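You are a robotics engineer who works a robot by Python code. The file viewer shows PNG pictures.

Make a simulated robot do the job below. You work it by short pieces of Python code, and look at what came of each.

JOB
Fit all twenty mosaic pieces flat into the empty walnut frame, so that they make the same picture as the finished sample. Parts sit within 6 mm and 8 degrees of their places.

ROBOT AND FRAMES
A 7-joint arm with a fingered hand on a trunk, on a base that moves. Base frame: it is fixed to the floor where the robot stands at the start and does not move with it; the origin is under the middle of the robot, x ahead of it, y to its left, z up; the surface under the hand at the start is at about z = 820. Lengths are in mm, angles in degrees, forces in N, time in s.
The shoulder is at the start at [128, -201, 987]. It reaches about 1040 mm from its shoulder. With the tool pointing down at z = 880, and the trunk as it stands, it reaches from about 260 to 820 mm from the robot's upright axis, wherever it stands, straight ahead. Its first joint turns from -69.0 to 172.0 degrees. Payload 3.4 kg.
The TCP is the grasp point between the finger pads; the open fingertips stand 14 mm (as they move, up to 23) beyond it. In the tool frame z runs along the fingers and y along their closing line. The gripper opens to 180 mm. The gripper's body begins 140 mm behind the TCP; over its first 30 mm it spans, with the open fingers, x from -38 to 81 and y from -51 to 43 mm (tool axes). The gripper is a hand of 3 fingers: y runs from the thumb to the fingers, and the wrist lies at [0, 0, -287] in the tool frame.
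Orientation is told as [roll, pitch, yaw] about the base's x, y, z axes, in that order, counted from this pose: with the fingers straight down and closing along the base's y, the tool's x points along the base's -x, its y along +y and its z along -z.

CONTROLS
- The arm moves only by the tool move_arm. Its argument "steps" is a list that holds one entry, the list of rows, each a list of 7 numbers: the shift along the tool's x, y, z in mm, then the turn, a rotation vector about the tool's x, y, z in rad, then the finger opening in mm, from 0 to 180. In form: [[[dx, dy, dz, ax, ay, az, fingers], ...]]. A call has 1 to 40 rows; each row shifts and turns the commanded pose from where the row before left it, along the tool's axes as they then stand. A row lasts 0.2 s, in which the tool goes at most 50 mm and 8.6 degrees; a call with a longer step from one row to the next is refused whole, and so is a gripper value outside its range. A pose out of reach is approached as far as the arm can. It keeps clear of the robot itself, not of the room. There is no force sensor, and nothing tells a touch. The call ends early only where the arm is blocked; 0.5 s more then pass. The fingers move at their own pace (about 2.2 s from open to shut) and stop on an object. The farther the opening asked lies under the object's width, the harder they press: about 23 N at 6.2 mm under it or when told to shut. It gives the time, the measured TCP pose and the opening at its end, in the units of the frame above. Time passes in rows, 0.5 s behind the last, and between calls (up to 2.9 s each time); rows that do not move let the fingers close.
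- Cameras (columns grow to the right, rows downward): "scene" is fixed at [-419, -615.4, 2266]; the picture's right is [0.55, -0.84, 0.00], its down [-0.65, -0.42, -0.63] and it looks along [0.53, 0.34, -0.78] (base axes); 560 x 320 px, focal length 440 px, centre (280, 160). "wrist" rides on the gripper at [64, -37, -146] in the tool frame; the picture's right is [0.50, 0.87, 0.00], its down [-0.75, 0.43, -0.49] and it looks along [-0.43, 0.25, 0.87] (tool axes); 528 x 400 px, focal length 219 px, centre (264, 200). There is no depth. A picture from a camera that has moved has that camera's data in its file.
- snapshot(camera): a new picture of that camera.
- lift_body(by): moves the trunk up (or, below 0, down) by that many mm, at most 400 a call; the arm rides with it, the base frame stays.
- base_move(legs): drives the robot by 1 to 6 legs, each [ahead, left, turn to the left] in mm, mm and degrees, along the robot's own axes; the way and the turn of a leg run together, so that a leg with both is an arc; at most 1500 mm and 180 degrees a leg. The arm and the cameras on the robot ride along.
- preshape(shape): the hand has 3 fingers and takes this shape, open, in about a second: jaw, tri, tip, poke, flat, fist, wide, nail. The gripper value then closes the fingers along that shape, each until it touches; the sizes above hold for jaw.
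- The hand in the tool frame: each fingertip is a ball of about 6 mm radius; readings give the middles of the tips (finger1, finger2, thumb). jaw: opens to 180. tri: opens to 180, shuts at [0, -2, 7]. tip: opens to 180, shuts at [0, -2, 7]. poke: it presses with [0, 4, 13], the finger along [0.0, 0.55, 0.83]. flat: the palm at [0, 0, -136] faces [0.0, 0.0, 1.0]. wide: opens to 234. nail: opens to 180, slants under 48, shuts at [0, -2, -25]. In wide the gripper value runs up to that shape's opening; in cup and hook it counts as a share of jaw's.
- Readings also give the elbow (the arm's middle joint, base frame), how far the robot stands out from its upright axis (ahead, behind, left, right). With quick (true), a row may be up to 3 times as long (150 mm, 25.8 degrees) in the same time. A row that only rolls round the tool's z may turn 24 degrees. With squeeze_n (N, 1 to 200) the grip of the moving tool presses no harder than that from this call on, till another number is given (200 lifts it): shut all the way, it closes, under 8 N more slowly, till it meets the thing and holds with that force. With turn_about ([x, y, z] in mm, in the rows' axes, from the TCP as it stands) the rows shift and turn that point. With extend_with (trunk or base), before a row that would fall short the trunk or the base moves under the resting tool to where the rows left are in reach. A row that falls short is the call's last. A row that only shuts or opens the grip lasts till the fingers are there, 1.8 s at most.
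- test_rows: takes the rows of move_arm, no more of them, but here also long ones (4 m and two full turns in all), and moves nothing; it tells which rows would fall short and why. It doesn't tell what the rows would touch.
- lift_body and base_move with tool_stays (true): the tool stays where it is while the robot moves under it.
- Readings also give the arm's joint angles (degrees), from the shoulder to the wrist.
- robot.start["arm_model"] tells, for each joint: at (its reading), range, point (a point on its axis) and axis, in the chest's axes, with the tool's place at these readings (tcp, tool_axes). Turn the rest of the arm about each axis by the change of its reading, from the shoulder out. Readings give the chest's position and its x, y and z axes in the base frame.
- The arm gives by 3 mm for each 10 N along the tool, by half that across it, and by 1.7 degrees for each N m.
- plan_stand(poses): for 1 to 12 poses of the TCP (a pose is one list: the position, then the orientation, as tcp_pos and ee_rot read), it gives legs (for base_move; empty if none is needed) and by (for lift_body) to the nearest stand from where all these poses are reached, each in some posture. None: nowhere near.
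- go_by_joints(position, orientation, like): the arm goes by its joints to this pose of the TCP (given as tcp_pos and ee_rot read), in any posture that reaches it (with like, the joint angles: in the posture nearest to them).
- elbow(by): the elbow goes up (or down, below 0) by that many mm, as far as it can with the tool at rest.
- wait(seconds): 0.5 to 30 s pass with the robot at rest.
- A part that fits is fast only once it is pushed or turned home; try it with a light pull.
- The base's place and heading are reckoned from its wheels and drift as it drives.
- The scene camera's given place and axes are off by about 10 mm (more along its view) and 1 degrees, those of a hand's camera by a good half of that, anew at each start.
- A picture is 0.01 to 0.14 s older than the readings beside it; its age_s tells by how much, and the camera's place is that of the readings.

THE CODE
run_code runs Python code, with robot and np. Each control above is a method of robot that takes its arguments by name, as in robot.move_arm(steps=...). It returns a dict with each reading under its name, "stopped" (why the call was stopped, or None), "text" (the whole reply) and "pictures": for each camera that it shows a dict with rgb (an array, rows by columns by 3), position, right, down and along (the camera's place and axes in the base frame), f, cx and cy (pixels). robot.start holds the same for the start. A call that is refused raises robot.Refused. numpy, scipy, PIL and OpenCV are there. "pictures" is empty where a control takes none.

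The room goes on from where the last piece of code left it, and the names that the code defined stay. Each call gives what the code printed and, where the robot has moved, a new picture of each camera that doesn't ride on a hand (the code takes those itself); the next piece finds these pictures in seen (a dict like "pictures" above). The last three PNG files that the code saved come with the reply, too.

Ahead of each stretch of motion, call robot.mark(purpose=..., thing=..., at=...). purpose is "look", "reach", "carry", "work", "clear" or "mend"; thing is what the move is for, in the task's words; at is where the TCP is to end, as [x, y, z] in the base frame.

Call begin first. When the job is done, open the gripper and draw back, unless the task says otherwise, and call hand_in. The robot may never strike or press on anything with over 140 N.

Request:
begin()

```text
The code runs in /workdir/runs/start0.
t: 0.0
tcp_pos: [547.9, -103.5, 1067.6]
ee_rot: [0.0, 0.0, 0.1]
finger_gap: 180.0
shape: jaw
fingertips: [[83.9, 47.7, 6.3], [-82.3, 48.5, 7.2], [0.3, -95.9, 7.2]]
joint angles: [148.2, 32.9, -87.5, 82.1, -60.6, 115.2, 146.6]
elbow: [401.1, -382.8, 1196.1]
trunk travel left (down, up): [-100.0, 442.0]
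robot x, y, heading: [-2.2, -3.0, 0.2]
stands out: [658.0, 255.0, 238.0, 462.0]
chest position: [114.1, -2.6, 993.1]
chest axes: [[0.9294, 0.0013, -0.369], [0.0, 1.0, 0.0036], [0.369, -0.0034, 0.9294]]
at 0 s; pictures: scene
```

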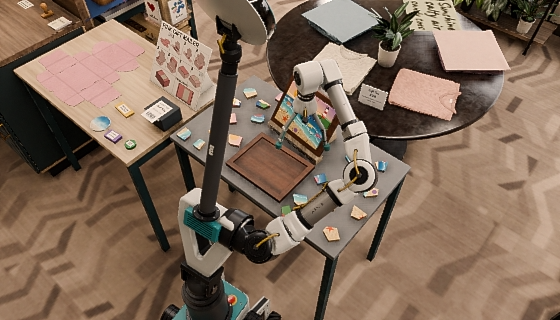

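```python
from PIL import Image
import cv2, pickle
print(robot.start.keys())
print(robot.start['arm_model'])
def save(rgb,name,s=1):
    im=Image.fromarray(np.asarray(rgb).astype(np.uint8))
    if s!=1: im=im.resize((int(im.width*s),int(im.height*s)),Image.LANCZOS)
    im.save(name)
r=robot.snapshot(camera='wrist'); print(r['text'])
w0=r['pictures']['wrist']
print({k:v for k,v in w0.items() if k!='rgb'})
s0=robot.snapshot(camera='scene')['pictures']['scene']
print({k:v for k,v in s0.items() if k!='rgb'})
save(w0['rgb'],'w0.png',2)
save(s0['rgb'][60:270,150:430],'s0.png',4)
```

```text
dict_keys(['stopped', 'text', 't', 'tcp_pos', 'ee_rot', 'finger_gap', 'shape', 'fingertips', 'joint angles', 'elbow', 'trunk travel left (down, up)', 'robot x, y, heading', 'stands out', 'chest position', 'chest axes', 'pictures', 'arm_model'])
{'at': [148.18, 32.92, -87.49, 82.14, -60.57, 115.21, 146.58], 'range': [[-66.0, 170.0], [-23.0, 147.0], [-147.0, 147.0], [2.0, 144.0], [-164.0, 164.0], [-115.0, 115.0], [-172.0, 172.0]], 'point': [[14.5, -122.5, -0.4], [14.4, -197.4, -0.1], [65.0, -259.9, 82.7], [191.0, -378.9, 291.4], [238.5, -313.6, 377.7], [260.9, -94.0, 496.0], [281.4, -94.4, 445.0]], 'axis': [[-0.0013, -1.0, 0.0034], [0.8525, -0.0029, -0.5228], [0.4381, -0.5416, 0.7174], [-0.8641, -0.0339, 0.5021], [0.3052, 0.758, 0.5765], [-0.7731, 0.5507, -0.3147], [0.3731, -0.0065, -0.9278]], 'slides': [False, False, False, False, False, False, False], 'tcp': [368.1, -95.9, 229.5], 'tool_axes': [[-0.9278, 0.0, -0.3731], [0.0024, 1.0, -0.006], [0.3731, -0.0065, -0.9278]]}
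taken
{'position': array([ 483.9, -140.4, 1213.1]), 'right': array([-0.499 ,  0.8666,  0.0026]), 'down': array([0.755 , 0.4333, 0.4922]), 'along': array([ 0.4254,  0.2476, -0.8705]), 'f': 218.9, 'cx': 264.0, 'cy': 200.0, 'age_s': 0.036}
{'position': array([-419. , -615.4, 2266. ]), 'right': array([ 0.5459, -0.8378,  0.    ]), 'down': array([-0.6508, -0.4241, -0.6298]), 'along': array([ 0.5277,  0.3439, -0.7767]), 'f': 439.6, 'cx': 280.0, 'cy': 160.0, 'age_s': 0.02}
at 0 s; pictures: w0.png, s0.png
```

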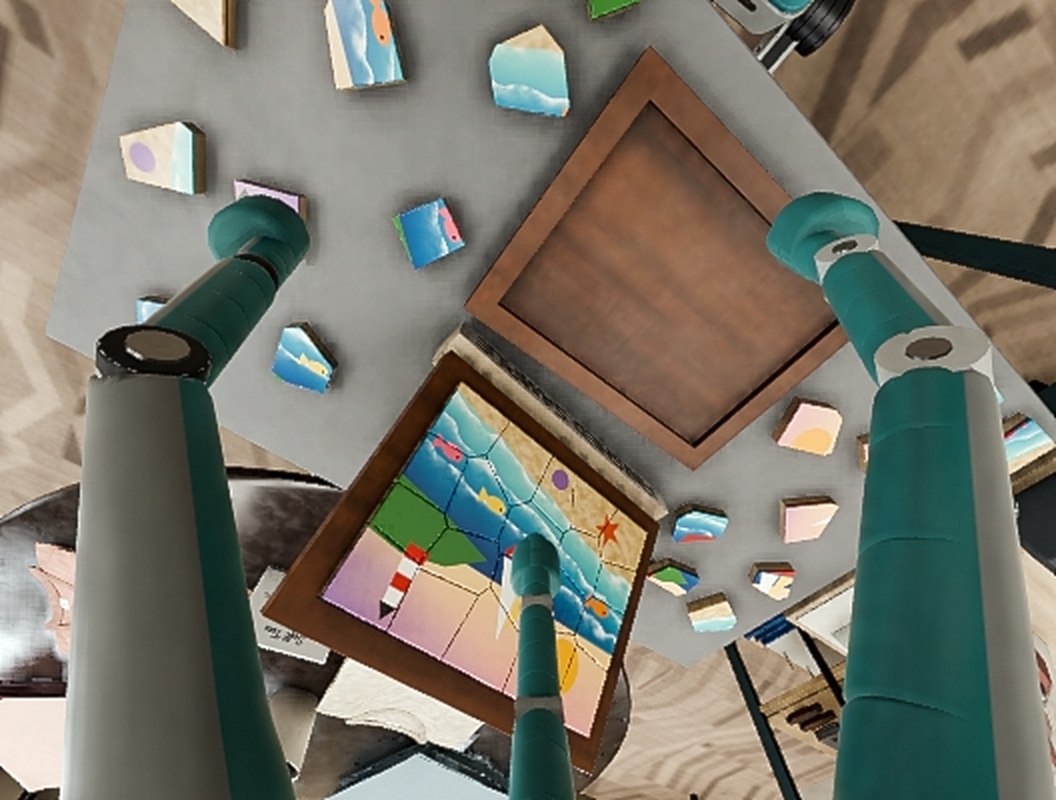

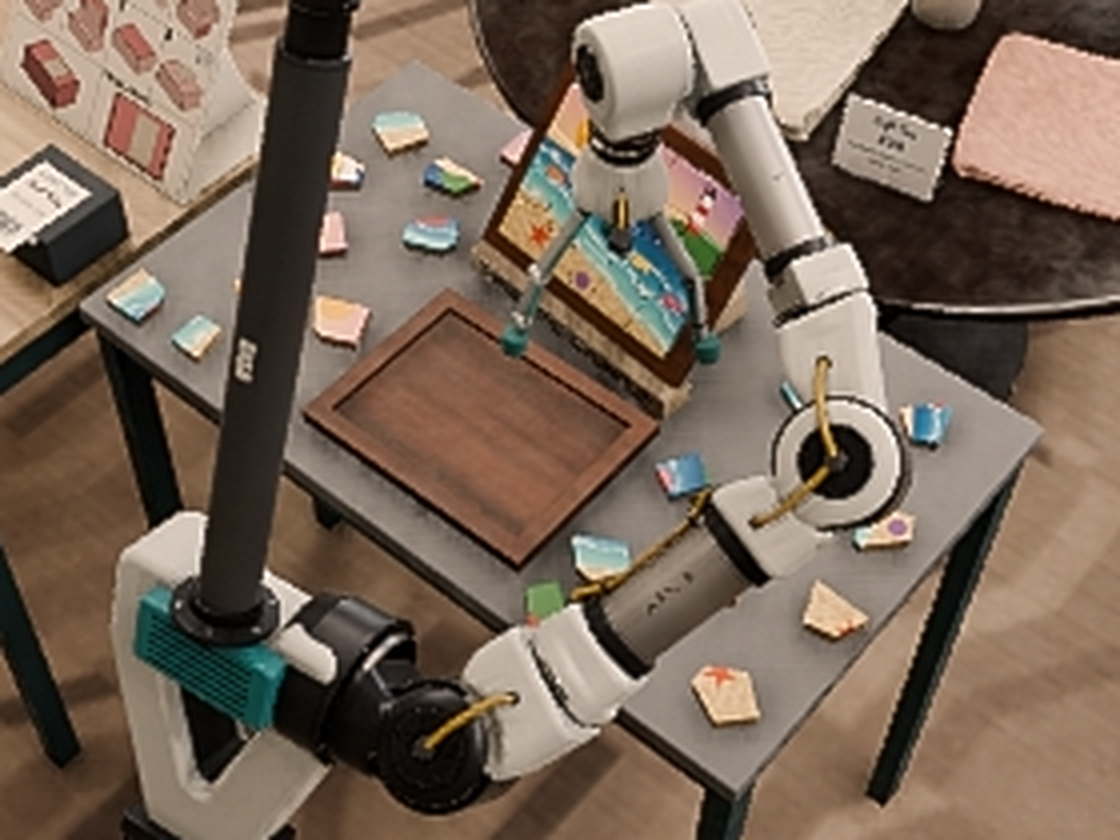

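```python
def proj(c,P):
    P=np.asarray(P,float); d=P-c['position']
    z=d@c['along']
    return np.stack([c['cx']+c['f']*(d@c['right'])/z, c['cy']+c['f']*(d@c['down'])/z],-1)
def ray(c,uv):
    uv=np.asarray(uv,float)
    return c['along']+((uv[...,0]-c['cx'])/c['f'])[...,None]*c['right']+((uv[...,1]-c['cy'])/c['f'])[...,None]*c['down']
def back(c,uv,z):
    d=ray(c,uv); t=(z-c['position'][2])/d[...,2]
    return c['position']+t[...,None]*d
def ortho(c,z,x0,x1,y0,y1,s=1.0,grid=0,off=0.5):
    # image: up=+x, right=-y
    xs=x1-(np.arange(int((x1-x0)*s))+0.5)/s; ys=y1-(np.arange(int((y1-y0)*s))+0.5)/s
    X,Y=np.meshgrid(xs,ys,indexing='ij')
    P=np.stack([X,Y,np.full_like(X,z)],-1)
    uv=proj(c,P)-off
    im=cv2.remap(np.asarray(c['rgb']).astype(np.uint8),uv[...,0].astype(np.float32),uv[...,1].astype(np.float32),cv2.INTER_CUBIC)
    im[((P-c['position'])@c['along'])<=0]=0
    im=np.ascontiguousarray(im)
    if grid:
        for x in range(int(np.ceil(x0/grid))*grid,int(x1)+1,grid):
            r=int((x1-x)*s); cv2.line(im,(0,r),(8,r),(255,255,0),1); cv2.putText(im,str(x),(10,r+4),0,0.4,(255,255,0),1)
            for y in range(int(np.ceil(y0/grid))*grid,int(y1)+1,grid):
                cv2.drawMarker(im,(int((y1-y)*s),r),(255,255,0),cv2.MARKER_CROSS,5,1)
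        for y in range(int(np.ceil(y0/grid))*grid,int(y1)+1,grid):
            q=int((y1-y)*s); cv2.line(im,(q,0),(q,8),(255,255,0),1); cv2.putText(im,str(y),(q-12,20),0,0.4,(255,255,0),1)
    return im
save(ortho(s0,828,200,900,-600,600,1.1,50),'o_s.png')
save(ortho(w0,828,200,900,-600,600,1.1,50),'o_w.png')
save(w0['rgb'][160:400,120:350],'w0c.png',4.5)
```

```text
at 0 s; pictures: o_s.png, o_w.png, w0c.png
```

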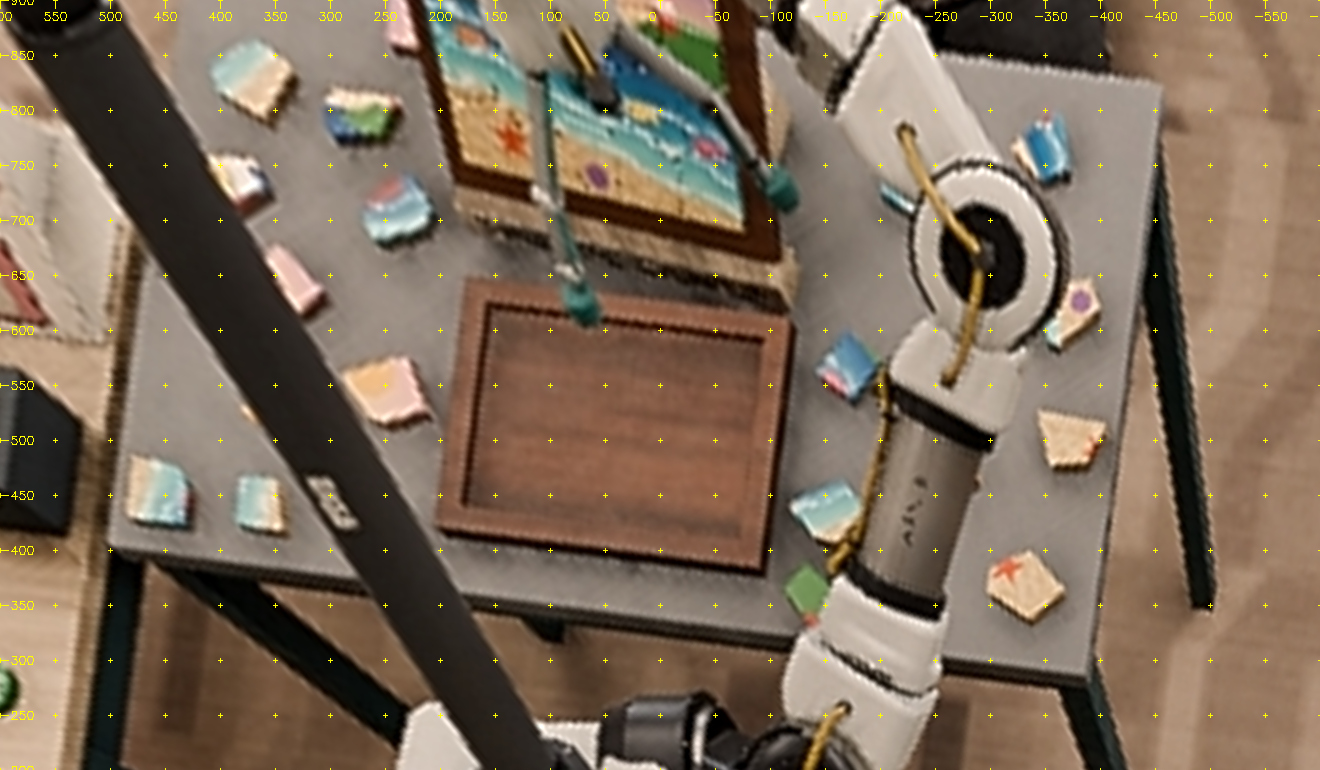

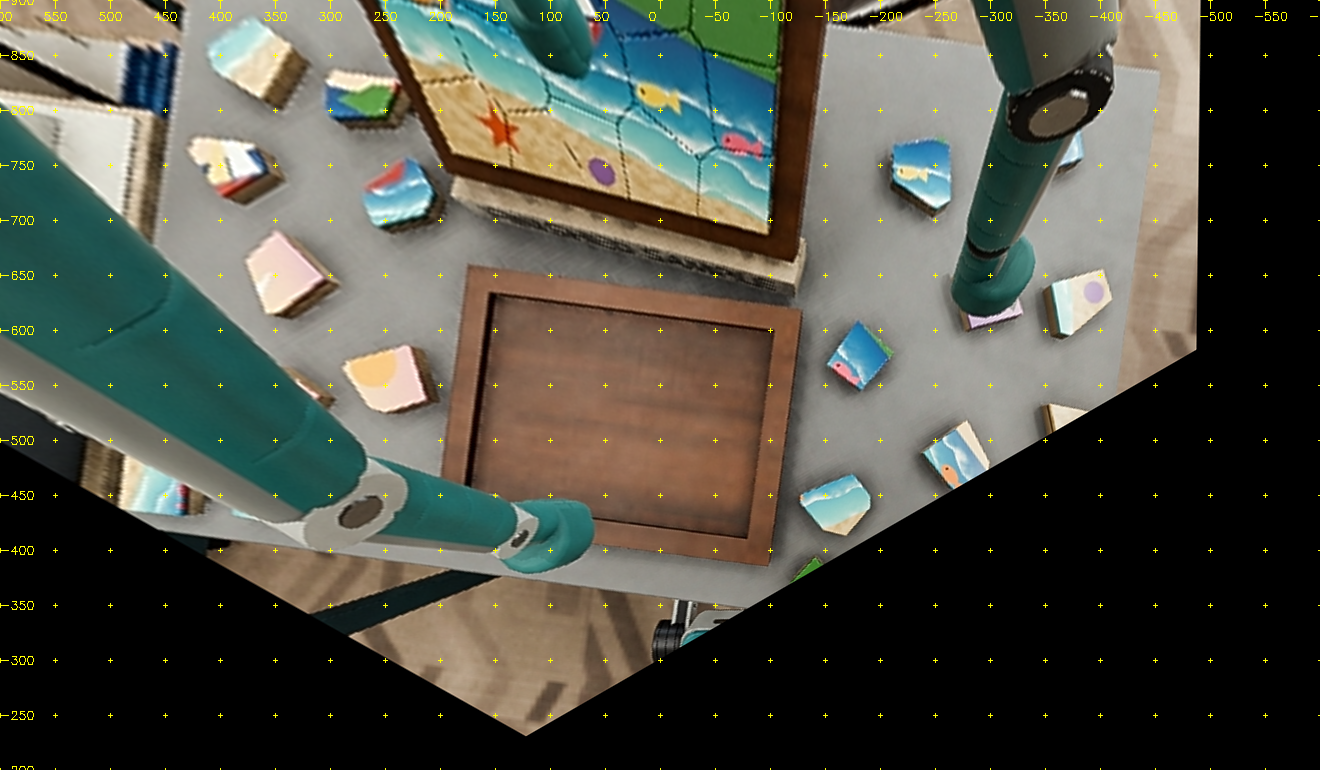

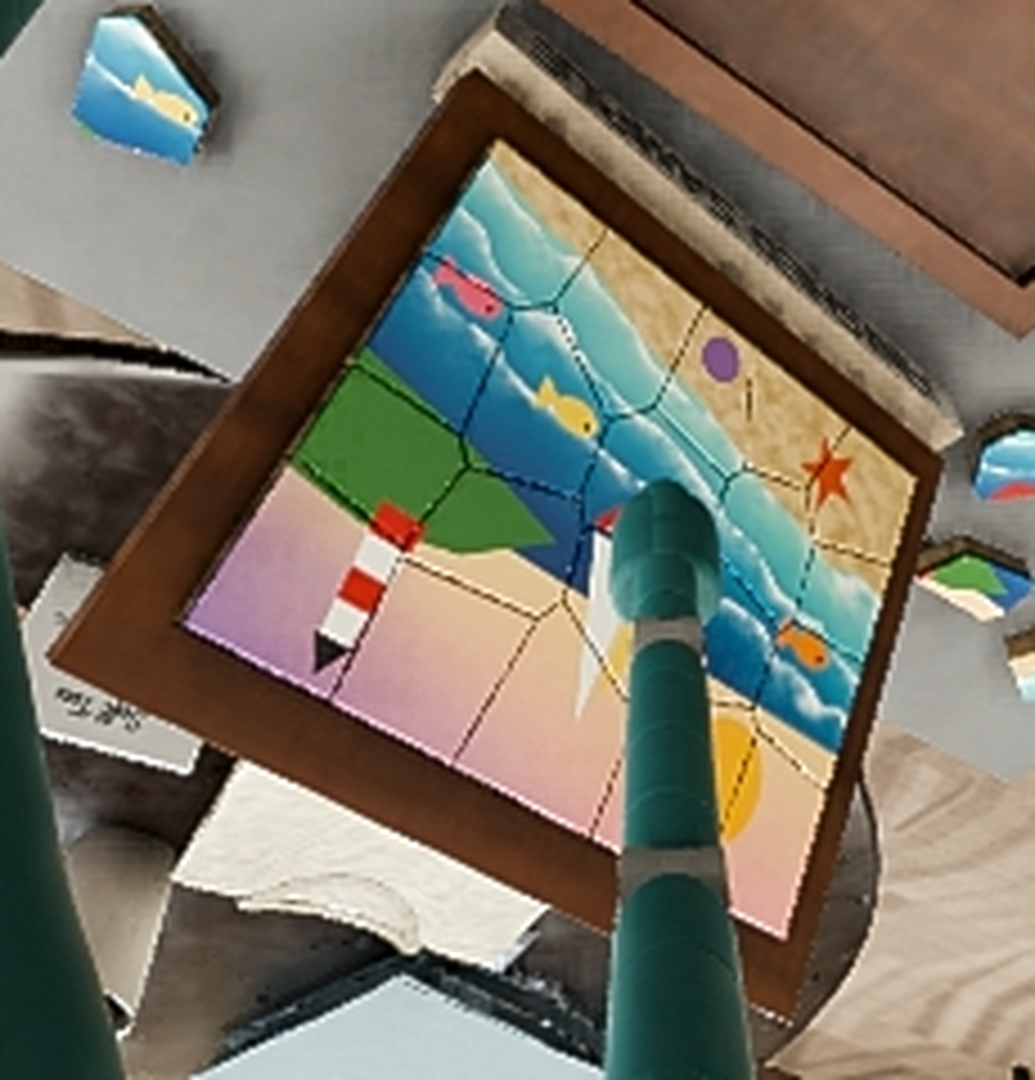

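```python
from scipy.optimize import least_squares
from scipy.spatial.transform import Rotation as Rot
# sample corners in wrist picture (from the 4.5x crop)
cr=np.array([[497,140],[915,482],[785,940],[185,625]])/4.5+[120,160]  # BR, BL, TL, TR
def fitrect(c,uv,W,H):
    def f(p):
        R=Rot.from_rotvec(p[:3]).as_matrix()
        Q=np.array([[W/2,-H/2,0],[-W/2,-H/2,0],[-W/2,H/2,0],[W/2,H/2,0]])
        return (proj(c,Q@R.T+p[3:6])-uv).ravel()
    R0=np.array([[0,-1,0],[0.6,0,0.8],[-0.8,0,0.6]]).T
    s=least_squares(f,np.r_[Rot.from_matrix(R0).as_rotvec(),750,0,920])
    return s
for W,H in [(250,200),(250,190),(250,195),(250,205)]:
    s=fitrect(w0,cr,W,H); print(W,H,s.cost,s.x[3:],Rot.from_rotvec(s.x[:3]).as_matrix().T.round(3))
def rectify(c,uv4,W,H,s=4,m=15):
    src=np.float32([[W,H],[0,H],[0,0],[W,0]])
    Hm=cv2.getPerspectiveTransform(np.float32((src+m)*s-0.5),np.float32(uv4-0.5))
    return cv2.warpPerspective(np.asarray(c['rgb']).astype(np.uint8),Hm,(int((W+2*m)*s),int((H+2*m)*s)),flags=cv2.INTER_CUBIC|cv2.WARP_INVERSE_MAP)
save(rectify(w0,cr,250,200),'samp0.png')
a=np.hstack([w0['rgb'][80:200,70:190],w0['rgb'][80:200,360:480]])
save(a,'fing.png',5)
save(s0['rgb'][95:160,265:340],'fing2.png',12)
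```

```text
250 200 12.141222111911384 [752.72141038   8.60092916 944.29149704] [[-0.194 -0.979 -0.065]
 [ 0.519 -0.158  0.84 ]
 [-0.832  0.129  0.539]]
250 190 2.666342256894858 [744.85151285   5.78634151 954.00286162] [[-0.226 -0.974 -0.032]
 [ 0.537 -0.152  0.83 ]
 [-0.813  0.17   0.557]]
250 195 6.552783112254576 [748.86781416   7.21491886 949.09877204] [[-0.209 -0.977 -0.049]
 [ 0.529 -0.155  0.835]
 [-0.823  0.149  0.549]]
250 205 19.35770888277068 [756.39431698   9.9439141  939.59365984] [[-0.179 -0.981 -0.08 ]
 [ 0.508 -0.162  0.846]
 [-0.842  0.111  0.527]]
at 0 s; pictures: samp0.png, fing.png, fing2.png
```

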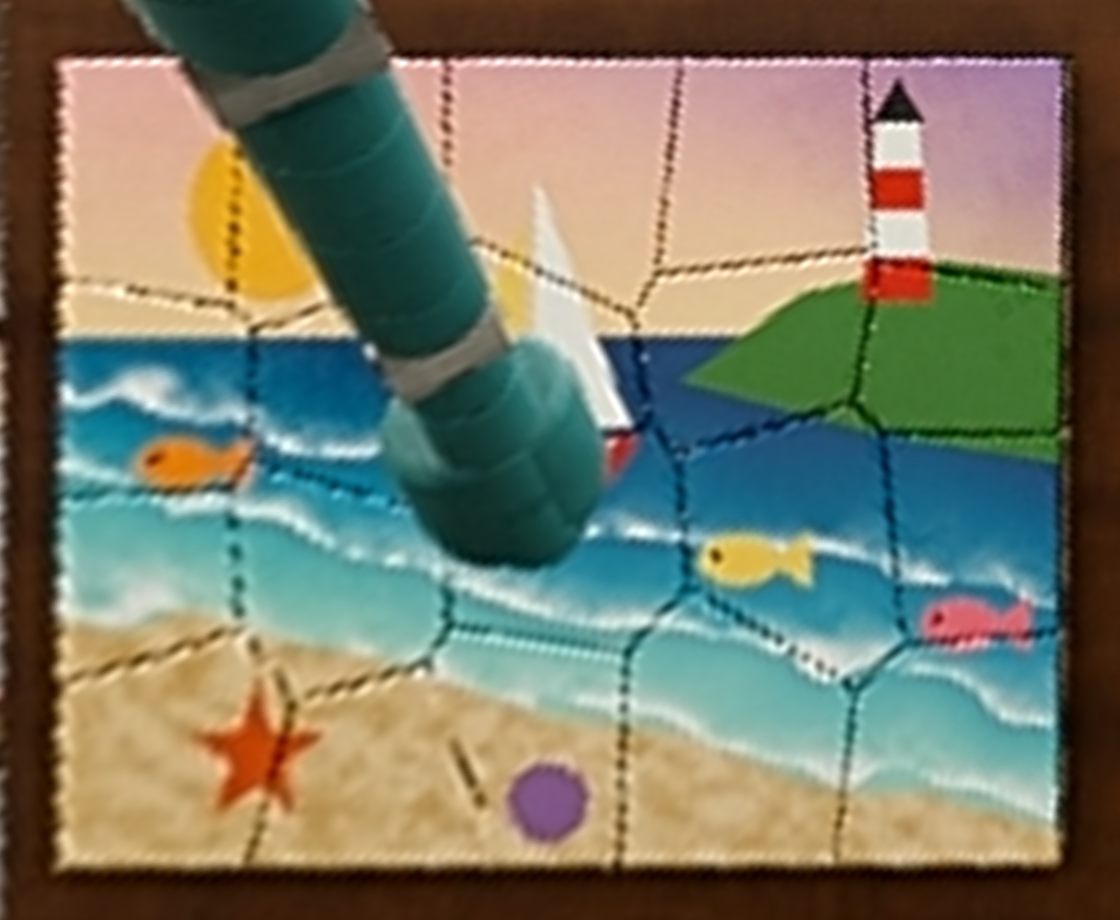

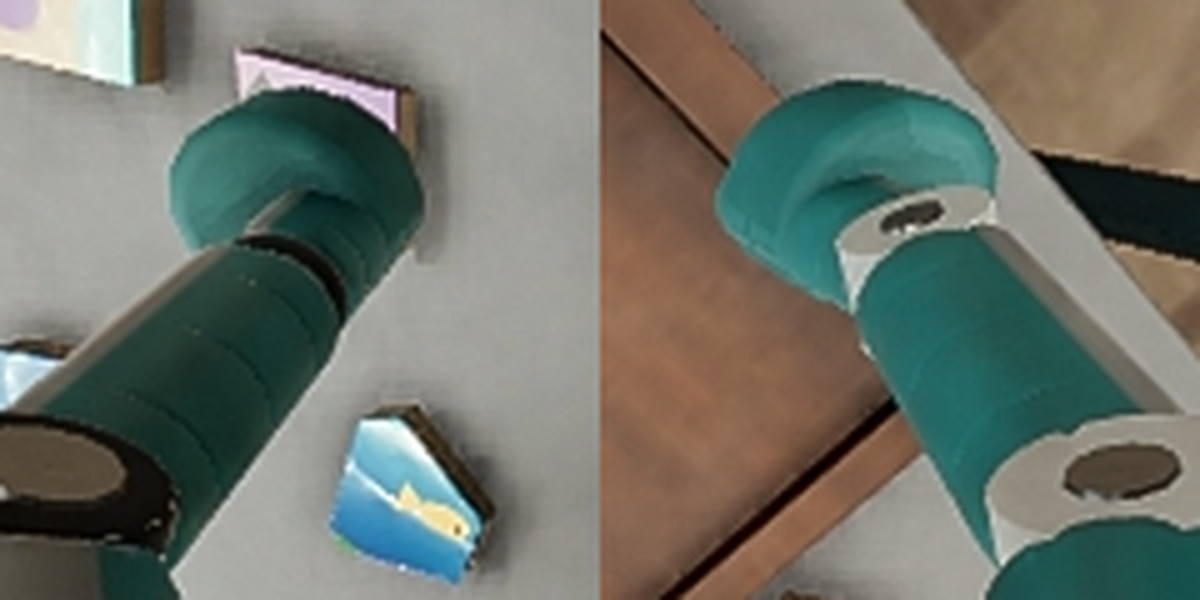

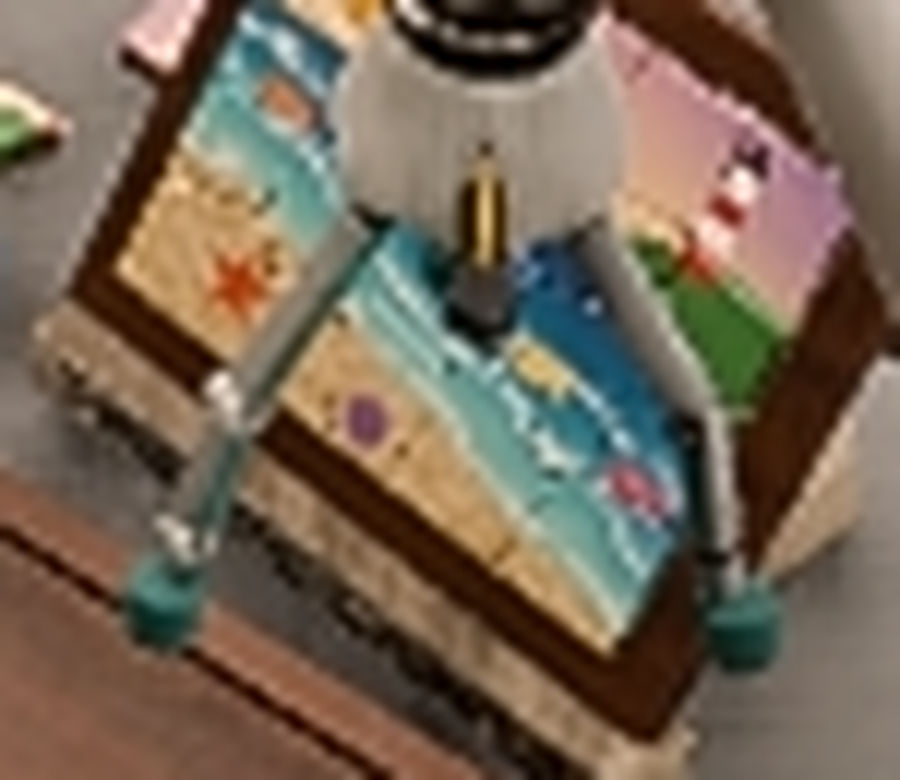

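```python
for W,H in [(250,186),(250,183),(250,180),(250,177)]:
    s=fitrect(w0,cr,W,H); print(W,H,s.cost,s.x[3:],Rot.from_rotvec(s.x[:3]).as_matrix().T.round(3))
save(w0['rgb'][10:250,220:440],'fr.png',4.5)
for p in [[840,370,835],[870,230,835],[750,-350,835],[360,-330,835],[450,460,835],[600,150,835],[420,-60,835]]:
    print(p,[ (yaw,robot.plan_stand(poses=[p+[0,0,yaw]])['text']) for yaw in (0,)])
```

```text
250 186 0.8205578539001039 [741.53571568   4.6133366  957.9862497 ] [[-0.239 -0.971 -0.019]
 [ 0.542 -0.149  0.827]
 [-0.806  0.187  0.562]]
250 183 0.18859345485004408 [738.99654058   3.71637314 961.00384683] [[-0.249 -0.969 -0.008]
 [ 0.546 -0.147  0.825]
 [-0.8    0.201  0.565]]
250 180 0.211292154622978 [736.41793081   2.80501198 964.04363639] [[-0.259 -0.966  0.002]
 [ 0.549 -0.146  0.823]
 [-0.795  0.214  0.568]]
250 177 0.8971351081058071 [733.80458404   1.87963552 967.10250205] [[-0.269 -0.963  0.012]
 [ 0.552 -0.144  0.821]
 [-0.789  0.228  0.571]]
[840, 370, 835] [(0, 'legs: [[225.0, 150.0, 0.0], [0.0, 0.0, 15.0]]\nby: 0.0')]
[870, 230, 835] [(0, 'legs: [[225.0, 150.0, 0.0]]\nby: 0.0')]
[750, -350, 835] [(0, 'legs: [[75.0, 0.0, 0.0]]\nby: 0.0')]
[360, -330, 835] [(0, 'legs: []\nby: 0.0')]
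[450, 460, 835] [(0, 'legs: [[75.0, 150.0, 0.0]]\nby: 0.0')]
[600, 150, 835] [(0, 'legs: []\nby: 0.0')]
[420, -60, 835] [(0, 'legs: []\nby: 0.0')]
at 0 s; pictures: scene, fr.png
```

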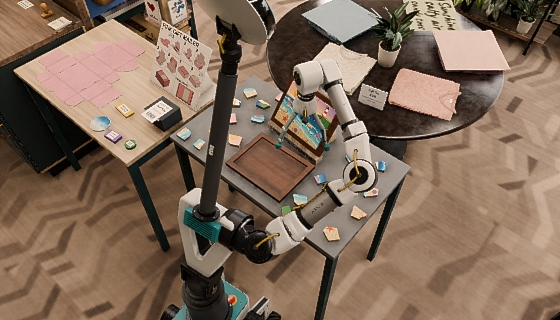

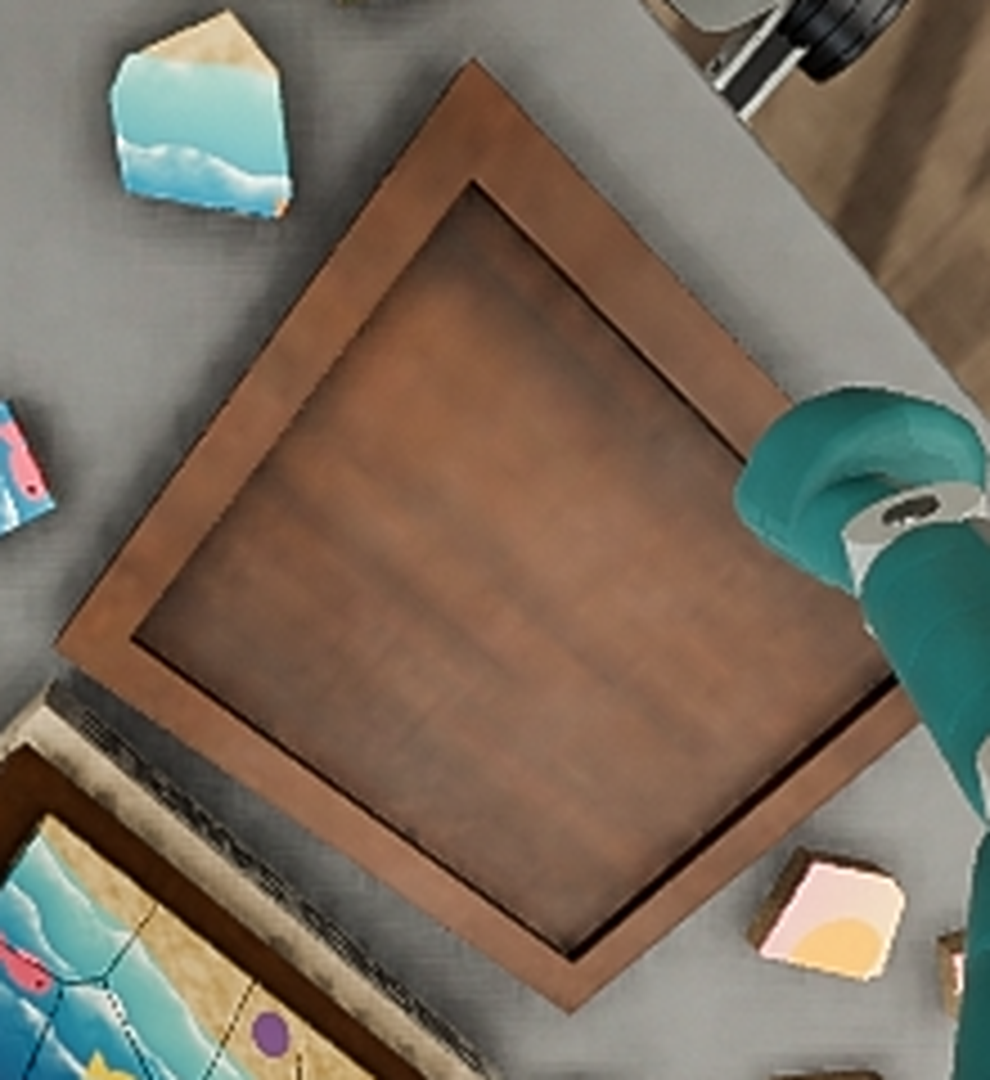

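```python
AM=robot.start['arm_model']
q_at=np.radians(AM['at']); JP=np.array(AM['point']); JA=np.array(AM['axis']); JA/=np.linalg.norm(JA,axis=1)[:,None]
JR=np.radians(AM['range']); T0=np.array(AM['tcp']); 
R0=np.array(AM['tool_axes']).T; u,_,vt=np.linalg.svd(R0); R0=u@vt
RD=np.diag([-1.,1,-1])
def Rtool(rpy): return Rot.from_euler('xyz',rpy,degrees=True).as_matrix()@RD
def rodr(a,t):
    K=np.array([[0,-a[2],a[1]],[a[2],0,-a[0]],[-a[1],a[0],0]]); return np.eye(3)+np.sin(t)*K+(1-np.cos(t))*K@K
def fk(q):
    R=np.eye(3); t=np.zeros(3); ax=[];pt=[]
    for i in range(7):
        ax.append(R@JA[i]); pt.append(R@JP[i]+t)
        Ri=rodr(JA[i],q[i]-q_at[i]); t=R@(JP[i]-Ri@JP[i])+t; R=R@Ri
    return R@T0+t,R@R0,np.array(ax),np.array(pt)
CP=np.array(robot.start['chest position']); CR=np.array(robot.start['chest axes']).T
p,R,ax,pt=fk(q_at); print(CR@p+CP, (CR@R).round(3), (pt@CR.T+CP).round(0))
def ik(P,Rw,q0,base=(0,0,0),it=60):
    Rb=rodr([0,0,1],np.radians(base[2])); cp=Rb@CP+[base[0],base[1],0]; cr_=Rb@CR
    Pc=cr_.T@(np.array(P)-cp); Rc=cr_.T@Rw; q=q0.copy(); mid=JR.mean(1); half=(JR[:,1]-JR[:,0])/2
    for k in range(it):
        p,R,ax,pt=fk(q)
        e=np.r_[Pc-p,300*Rot.from_matrix(Rc@R.T).as_rotvec()]
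        J=np.vstack([np.cross(ax,p-pt).T,300*ax.T])
        Ji=J.T@np.linalg.inv(J@J.T+100*np.eye(6))
        g=-0.1*((q-mid)/half)**5
        dq=Ji@e+(np.eye(7)-Ji@J)@g
        m=np.abs(dq).max()
        if m>0.3: dq*=0.3/m
        q=np.clip(q+dq,JR[:,0],JR[:,1])
    p,R,ax,pt=fk(q); e=np.r_[Pc-p,300*Rot.from_matrix(Rc@R.T).as_rotvec()]
    return q,np.linalg.norm(e),cr_@pt[3]+cp
rough={'00':(540,340),'01':(550,250),'02':(650,335),'03':(870,230),'04':(625,-295),'10':(480,-270),'11':(765,-350),'12':(750,390),'13':(810,270),'14':(360,-135),
'20':(440,365),'21':(440,-160),'22':(725,240),'23':(740,-235),'24':(575,-180),'30':(370,-335),'31':(500,-375),'32':(620,-380),'33':(840,370),'34':(455,460),
'fa':(455,150),'fb':(435,-55),'fc':(610,135),'fd':(590,-75)}
for base in [(0,0,0),(100,230,0),(60,180,20)]:
    print(base)
    for k,(x,y) in rough.items():
        best=None
        for yaw in (0,120,-120):
            q,e,el=ik([x,y,835],Rtool([0,0,yaw]),q_at,base)
            mg=np.degrees(np.minimum(q-JR[:,0],JR[:,1]-q)).min()
            if best is None or (e<1,mg)>best[0]: best=((e<1,mg),yaw,np.degrees(q).round(0),round(e,1),el.round(0))
        print(k,best[1:])
```

```text
-0.003]
 [-0.004 -0.003 -1.   ]] [[ 127. -125.  987.]
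 [ 127. -200.  987.]
 [ 205. -263. 1045.]
 [ 399. -382. 1192.]
 [ 475. -317. 1255.]
 [ 540.  -98. 1357.]
 [ 540.  -98. 1303.]]
(0, 0, 0)
00 (0, array([ 133.,  -23., -101.,   43.,  -62.,   91.,  158.]), np.float64(35.9), array([ 448.,  -21., 1106.]))
01 (120, array([130., -10., -95.,  63., -70.,  91.,  43.]), np.float64(0.0), array([ 481., -100., 1105.]))
02 (0, array([ 125.,  -23., -103.,    2.,  -68.,  100.,  132.]), np.float64(208.4), array([ 461.,  -21., 1064.]))
03 (0, array([  95.,  -23., -103.,    2.,  -69.,  115.,    4.]), np.float64(741.4), array([453., -21., 881.]))
04 (0, array([130.,  58., -97.,  90., -80.,  99., 122.]), np.float64(0.0), array([ 347., -510., 1058.]))
10 (0, array([130.,  70., -90., 118., -76., 102., 139.]), np.float64(0.0), array([ 278., -552., 1038.]))
11 (0, array([127.,  42., -99.,  51., -82.,  99.,  98.]), np.float64(0.0), array([ 423., -436., 1065.]))
12 (0, array([ 129.,  -23., -147.,    2.,   15.,   95.,  126.]), np.float64(293.0), array([ 466.,  -34., 1068.]))
13 (0, array([ 124.,  -23., -147.,    2.,  -16.,   96.,  119.]), np.float64(103.7), array([ 472.,  -34., 1038.]))
14 (120, array([131.,  53., -85., 137., -67.,  96.,  55.]), np.float64(0.0), array([ 368., -489., 1075.]))
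20 (0, array([ 142.,  -23., -103.,   57.,  -52.,   83.,  169.]), np.float64(55.0), array([ 427.,  -21., 1152.]))
21 (120, array([130.,  56., -89., 125., -72.,  98.,  40.]), np.float64(0.0), array([ 355., -502., 1066.]))
22 (0, array([ 123.,  -23., -101.,    2.,  -73.,  100.,  121.]), np.float64(87.5), array([ 463.,  -21., 1053.]))
23 (0, array([ 128.,   39., -100.,   64.,  -79.,   97.,  115.]), np.float64(0.0), array([ 436., -415., 1075.]))
24 (0, array([133.,  50., -98., 102., -75.,  95., 141.]), np.float64(0.0), array([ 380., -476., 1081.]))
30 (120, array([109.,  92., -63., 131., -73., 108.,  12.]), np.float64(0.0), array([ 146., -585., 1001.]))
31 (0, array([125.,  80., -84., 108., -82., 107., 120.]), np.float64(0.0), array([ 224., -573., 1013.]))
32 (0, array([129.,  65., -94.,  86., -83., 102., 111.]), np.float64(0.0), array([ 309., -536., 1043.]))
33 (0, array([ 117.,  -23., -139.,    2.,  -27.,  101.,  104.]), np.float64(245.7), array([474., -30., 994.]))
34 (0, array([ 136.,  -23., -101.,   33.,  -58.,   91.,  163.]), np.float64(236.9), array([ 442.,  -21., 1122.]))
fa (120, array([133.,   6., -92.,  96., -69.,  88.,  59.]), np.float64(0.0), array([ 488., -206., 1125.]))
fb (120, array([132.,  38., -90., 121., -70.,  92.,  53.]), np.float64(0.0), array([ 431., -411., 1099.]))
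fc (120, array([129.,   5., -96.,  71., -72.,  91.,  36.]), np.float64(0.0), array([ 496., -203., 1103.]))
fd (0, array([ 134.,   35., -102.,   96.,  -71.,   90.,  149.]), np.float64(0.0), array([ 436., -397., 1111.]))
(100, 230, 0)
00 (120, array([133.,  11., -92., 104., -69.,  88.,  61.]), np.float64(0.0), array([ 585.,  -14., 1125.]))
01 (120, array([132.,  26., -92., 113., -70.,  90.,  57.]), np.float64(0.0), array([ 566., -107., 1114.]))
02 (120, array([131.,  12., -95.,  87., -71.,  90.,  44.]), np.float64(0.0), array([ 590.,  -17., 1112.]))
03 (0, array([ 126.,    9., -100.,   45.,  -74.,   95.,  125.]), np.float64(0.0), array([ 6.010e+02, -1.000e+00,  1.081e+03]))
04 (0, array([121.,  85., -80.,  88., -90., 109.,  94.]), np.float64(0.0), array([ 293., -350., 1004.]))
10 (120, array([ 81., 112., -49., 112., -75.,  98., -25.]), np.float64(0.0), array([ 134., -336., 1066.]))
11 (0, array([129.,  63., -95.,  50., -91., 103.,  76.]), np.float64(0.0), array([ 420., -300., 1044.]))
12 (120, array([128.,  -1., -97.,  58., -72.,  93.,  29.]), np.float64(0.0), array([ 597.,   69., 1094.]))
13 (0, array([ 129.,   11., -102.,   60.,  -71.,   92.,  137.]), np.float64(0.0), array([ 594.,  -14., 1099.]))
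14 (120, array([ 88., 127., -48., 141., -64.,  93., -10.]), np.float64(0.0), array([  41., -292., 1089.]))
20 (120, array([135.,   4., -88., 112., -67.,  85.,  77.]), np.float64(0.0), array([ 581.,   37., 1141.]))
21 (0, array([ 87., 109., -47., 130., -71., 100., 115.]), np.float64(0.0), array([ 141., -341., 1050.]))
22 (0, array([ 134.,   22., -103.,   83.,  -69.,   88.,  149.]), np.float64(0.0), array([ 571.,  -83., 1122.]))
23 (0, array([129.,  67., -94.,  74., -87., 103.,  97.]), np.float64(0.0), array([ 401., -311., 1039.]))
24 (0, array([120.,  86., -78., 109., -82., 109., 115.]), np.float64(0.0), array([ 286., -351., 1002.]))
30 (120, array([ 84., 133., -62., 112., -70.,  90., -46.]), np.float64(0.0), array([  19., -270., 1112.]))
31 (0, array([ 82., 109., -51.,  94., -80., 100.,  79.]), np.float64(0.0), array([ 151., -343., 1053.]))
32 (0, array([120.,  86., -78.,  76., -95., 110.,  79.]), np.float64(0.0), array([ 285., -351., 1003.]))
33 (120, array([125.,  -8., -96.,  32., -77.,  97.,  10.]), np.float64(0.1), array([ 595.,  116., 1070.]))
34 (120, array([136.,  -9., -90.,  95., -66.,  85.,  73.]), np.float64(0.0), array([ 569.,  122., 1141.]))
fa (120, array([132.,  42., -86., 134., -66.,  92.,  64.]), np.float64(0.0), array([ 516., -201., 1098.]))
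fb (120, array([116.,  87., -66., 139., -68., 108.,  26.]), np.float64(0.0), array([ 277., -353., 1003.]))
fc (120, array([131.,  43., -93., 111., -73.,  94.,  39.]), np.float64(0.0), array([ 515., -207., 1087.]))
fd (0, array([129.,  74., -89., 114., -78., 104., 132.]), np.float64(0.0), array([ 359., -331., 1028.]))
(60, 180, 20)
00 (120, array([131.,  30., -94., 107., -72.,  91.,  66.]), np.float64(0.0), array([ 613.,   -9., 1105.]))
01 (120, array([131.,  45., -92., 116., -72.,  94.,  61.]), np.float64(0.0), array([ 595., -103., 1086.]))
02 (120, array([130.,  32., -97.,  91., -74.,  93.,  49.]), np.float64(0.0), array([ 615.,  -19., 1094.]))
03 (0, array([ 127.,   32., -100.,   52.,  -78.,   97.,  129.]), np.float64(0.0), array([ 620.,  -20., 1075.]))
04 (0, array([ 76., 115., -52.,  91., -75.,  95.,  91.]), np.float64(0.0), array([ 272., -337., 1086.]))
10 (120, array([ 87., 137., -64., 114., -71.,  91., -29.]), np.float64(0.0), array([ 126., -310., 1107.]))
11 (0, array([ 123.,   86.,  -77.,   55., -104.,  110.,   76.]), np.float64(0.0), array([ 431., -304., 1006.]))
12 (120, array([128.,  21., -98.,  64., -75.,  94.,  33.]), np.float64(0.0), array([ 621.,   59., 1086.]))
13 (0, array([ 129.,   33., -102.,   66.,  -76.,   95.,  141.]), np.float64(0.0), array([ 616.,  -28., 1086.]))
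14 (120, array([106., 145., -60., 142., -65., 103.,  -8.]), np.float64(0.1), array([  55., -296., 1029.]))
20 (120, array([133.,  21., -91., 114., -69.,  88.,  82.]), np.float64(0.0), array([ 610.,   50., 1122.]))
21 (120, array([ 92., 137., -59., 132., -68.,  93., -10.]), np.float64(0.0), array([ 119., -314., 1089.]))
22 (120, array([129.,  43., -97.,  87., -77.,  96.,  34.]), np.float64(0.0), array([ 601.,  -92., 1077.]))
23 (0, array([116.,  89., -74.,  77., -95., 111.,  98.]), np.float64(0.0), array([ 414., -313.,  999.]))
24 (0, array([ 77., 118., -49., 112., -72.,  93., 110.]), np.float64(0.0), array([ 255., -335., 1094.]))
30 (0, array([103., 147., -70., 112., -77., 102.,  75.]), np.float64(27.7), array([  45., -288., 1040.]))
31 (120, array([ 83., 135., -68.,  95., -70.,  89., -46.]), np.float64(0.0), array([ 148., -314., 1116.]))
32 (0, array([ 74., 117., -56.,  79., -75.,  93.,  77.]), np.float64(0.0), array([ 267., -335., 1092.]))
33 (0, array([ 126.,   16., -100.,   42.,  -76.,   96.,  136.]), np.float64(0.0), array([ 619.,   93., 1076.]))
34 (120, array([133.,   9., -93.,  97., -69.,  88.,  77.]), np.float64(0.0), array([ 596.,  132., 1124.]))
fa (120, array([130.,  59., -84., 138., -67.,  98.,  70.]), np.float64(0.0), array([ 553., -188., 1063.]))
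fb (120, array([ 87., 121., -45., 142., -64.,  94.,  16.]), np.float64(0.0), array([ 219., -337., 1083.]))
fc (120, array([129.,  63., -90., 115., -76., 101.,  43.]), np.float64(0.0), array([ 541., -208., 1049.]))
fd (120, array([102.,  96., -59., 117., -79., 108.,  13.]), np.float64(0.0), array([ 370., -330., 1006.]))
at 0 s; pictures: none, as the robot has not moved
```

```python
inn=np.array([(472,180),(132,638),(572,962)])/4.5+[220,10]; out=np.array([(474,57),(54,647),(571,1015)])/4.5+[220,10]
for z in (828,835,840):
    for nm,u in (('in',inn),('out',out)):
        P=back(w0,u,z); a=P[1]-P[0]; b=P[2]-P[1]
        print(z,nm,P[:,:2].round(1).tolist(),np.linalg.norm(a).round(1),np.linalg.norm(b).round(1),np.degrees(np.arctan2(a[1],a[0])).round(2),np.degrees(np.arctan2(b[1],b[0])).round(2))
save(rectify(w0,cr,250,182,4.5,10),'samp0.png')
save(w0['rgb'][0:110,50:300],'pc.png',5)
```

```text
828 in [[410.3, -79.2], [599.0, -103.4], [633.9, 153.9]] 190.2 259.7 -7.3 82.26
828 out [[384.9, -98.1], [617.8, -128.8], [659.0, 174.7]] 234.9 306.3 -7.51 82.26
835 in [[411.6, -80.3], [596.9, -104.1], [631.2, 148.6]] 186.8 255.0 -7.3 82.26
835 out [[386.7, -98.9], [615.4, -129.0], [655.9, 169.0]] 230.6 300.7 -7.51 82.26
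840 in [[412.6, -81.1], [595.4, -104.5], [629.3, 144.8]] 184.3 251.6 -7.3 82.26
840 out [[388.0, -99.4], [613.6, -129.1], [653.6, 164.9]] 227.6 296.8 -7.51 82.26
at 0 s; pictures: samp0.png, pc.png
```

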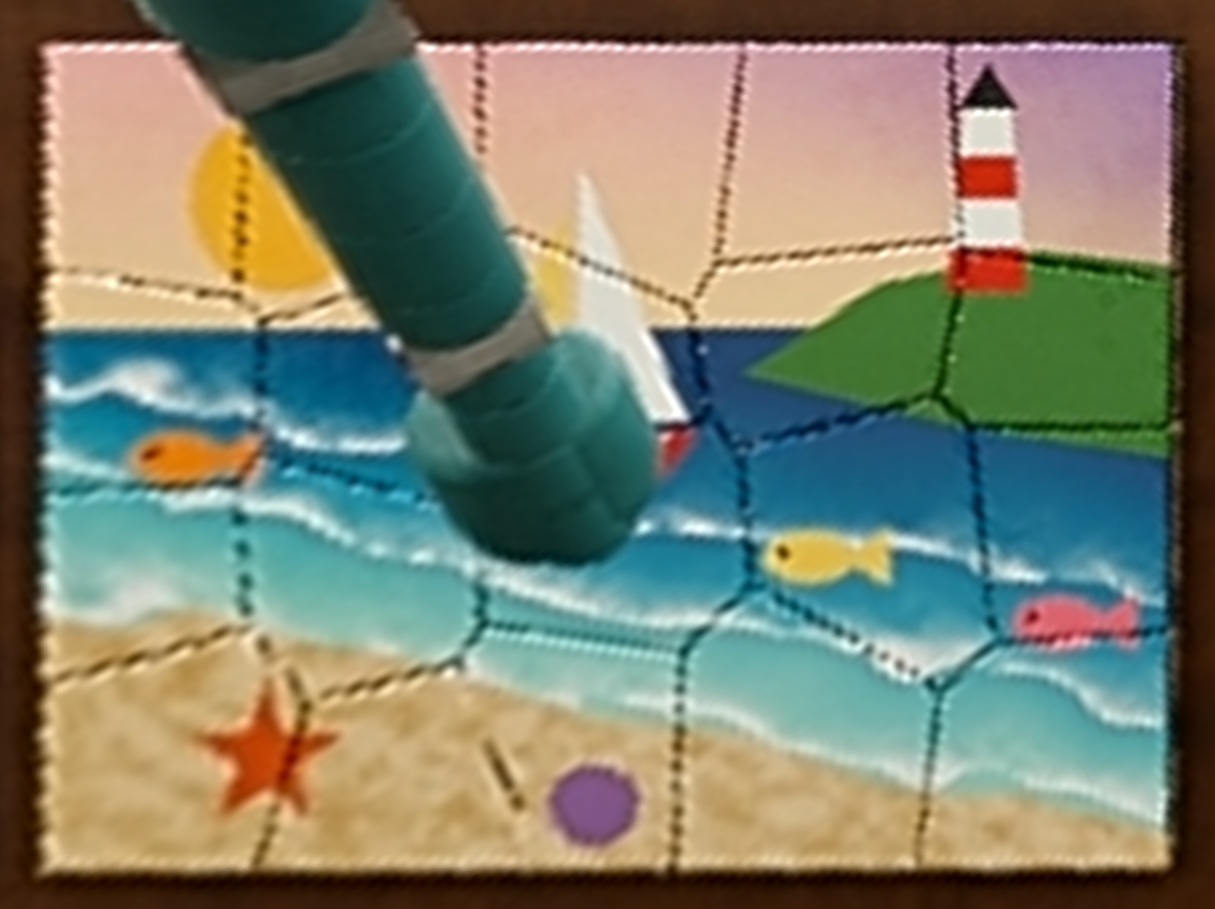

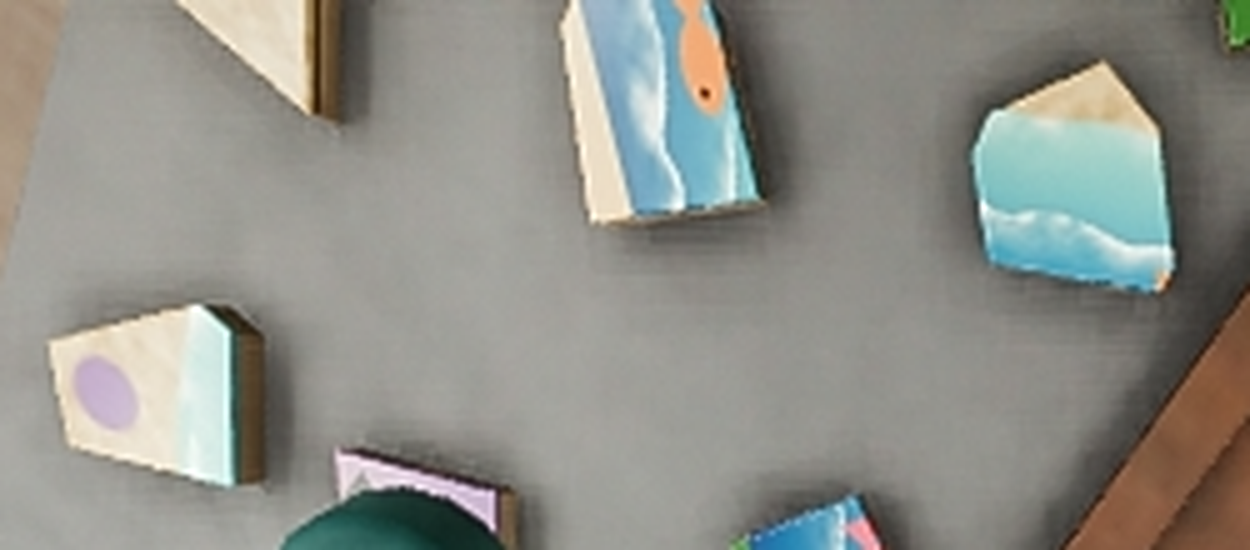

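```python
# seam points in samp0.png (px) between cells
E={('00','01'):[(245,135),(238,290)],('01','02'):[(481,50),(481,145)],('02','03'):[(745,48),(717,260)],('03','04'):[(952,48),(957,235)],
('00','10'):[(50,269),(235,295)],('01','11'):[(265,319),(350,296)],('02','12'):[(515,230),(688,303)],('03','13'):[(720,265),(950,240)],('04','14'):[(1030,252),(1168,268)],
('10','11'):[(262,325),(262,430)],('12','13'):[(693,310),(704,405)],('13','14'):[(959,290),(941,390)],('02','13'):[(714,268),(694,300)],('01','10'):[(242,299),(260,317)],
('10','20'):[(55,492),(235,482)],('11','21'):[(280,458),(425,497)],('13','23'):[(748,449),(935,396)],('14','24'):[(978,426),(1168,427)],('14','23'):[(944,399),(967,422)],('13','22'):[(708,415),(738,447)],
('20','21'):[(241,490),(245,615)],('21','22'):[(481,585),(482,620)],('22','23'):[(743,455),(752,582)],('23','24'):[(972,430),(994,638)],
('20','30'):[(52,684),(238,627)],('21','30'):[(250,633),(302,700)],('21','31'):[(312,702),(450,664)],('22','32'):[(488,626),(680,650)],('22','33'):[(688,646),(748,592)],('23','33'):[(760,592),(928,682)],('23','34'):[(940,682),(992,646)],('24','34'):[(1000,642),(1165,629)],
('30','31'):[(303,712),(259,862)],('31','32'):[(487,742),(522,808)],('32','33'):[(683,656),(673,862)],('33','34'):[(935,690),(918,862)]}
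keys=[f'{r}{c}' for r in range(4) for c in range(5)]
def px2mm(p): p=np.array(p,float)/4.5-10; return np.array([p[0]-125,91-p[1]])
def vres(x):
    S=x[:40].reshape(20,2); out=[]
    for (a,b),pts in E.items():
        A=S[keys.index(a)];B=S[keys.index(b)]; n=(B-A)/np.linalg.norm(B-A)
        for p in pts:
            q=px2mm(p)*[1,x[40]]; out.append((q-(A+B)/2)@n)
    return np.array(out)
S0=np.array([[(c-2)*50,(1.5-r)*45.5] for r in range(4) for c in range(5)],float)
sol=least_squares(lambda x:np.r_[vres(x),0.002*(x[:40]-S0.ravel())],np.r_[S0.ravel(),1])
print(sol.x[40],np.abs(vres(sol.x)).max(),vres(sol.x).std())
print(sol.x[:40].reshape(20,2).round(1))
# thickness
a=back(w0,np.array([232,330])/5+[50,0],836); 
for T in (12,14,16,18,20): print(T,((proj(w0,a-[0,0,T])-[50,0])*5).round(0))
print(back(w0,np.array([[335,450],[500,490]])/5+[50,0],836))
```

```text
1.0125019159842992 0.9783567840817631 0.3468056587880259
[[-102.    63.7]
 [ -59.7   61.8]
 [   4.5   63.5]
 [  48.6   58. ]
 [ 106.7   61.6]
 [-108.8   14.5]
 [ -44.8   13.5]
 [ -12.7   23.8]
 [  51.2   33.4]
 [ 102.3   26. ]
 [-106.1  -29.8]
 [ -56.1  -27.4]
 [  -1.2  -22. ]
 [  64.4  -16.6]
 [ 101.7  -12.7]
 [ -97.3  -59.7]
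 [ -43.1  -75.6]
 [  -6.1  -60.8]
 [  38.   -63.4]
 [ 105.3  -69.4]]
12 [258. 332.]
14 [263. 332.]
16 [267. 332.]
18 [271. 332.]
20 [275. 333.]
[[ 612.26325258 -326.35764825  836.        ]
 [ 598.09391452 -279.30071035  836.        ]]
at 0 s; pictures: none, as the robot has not moved
```

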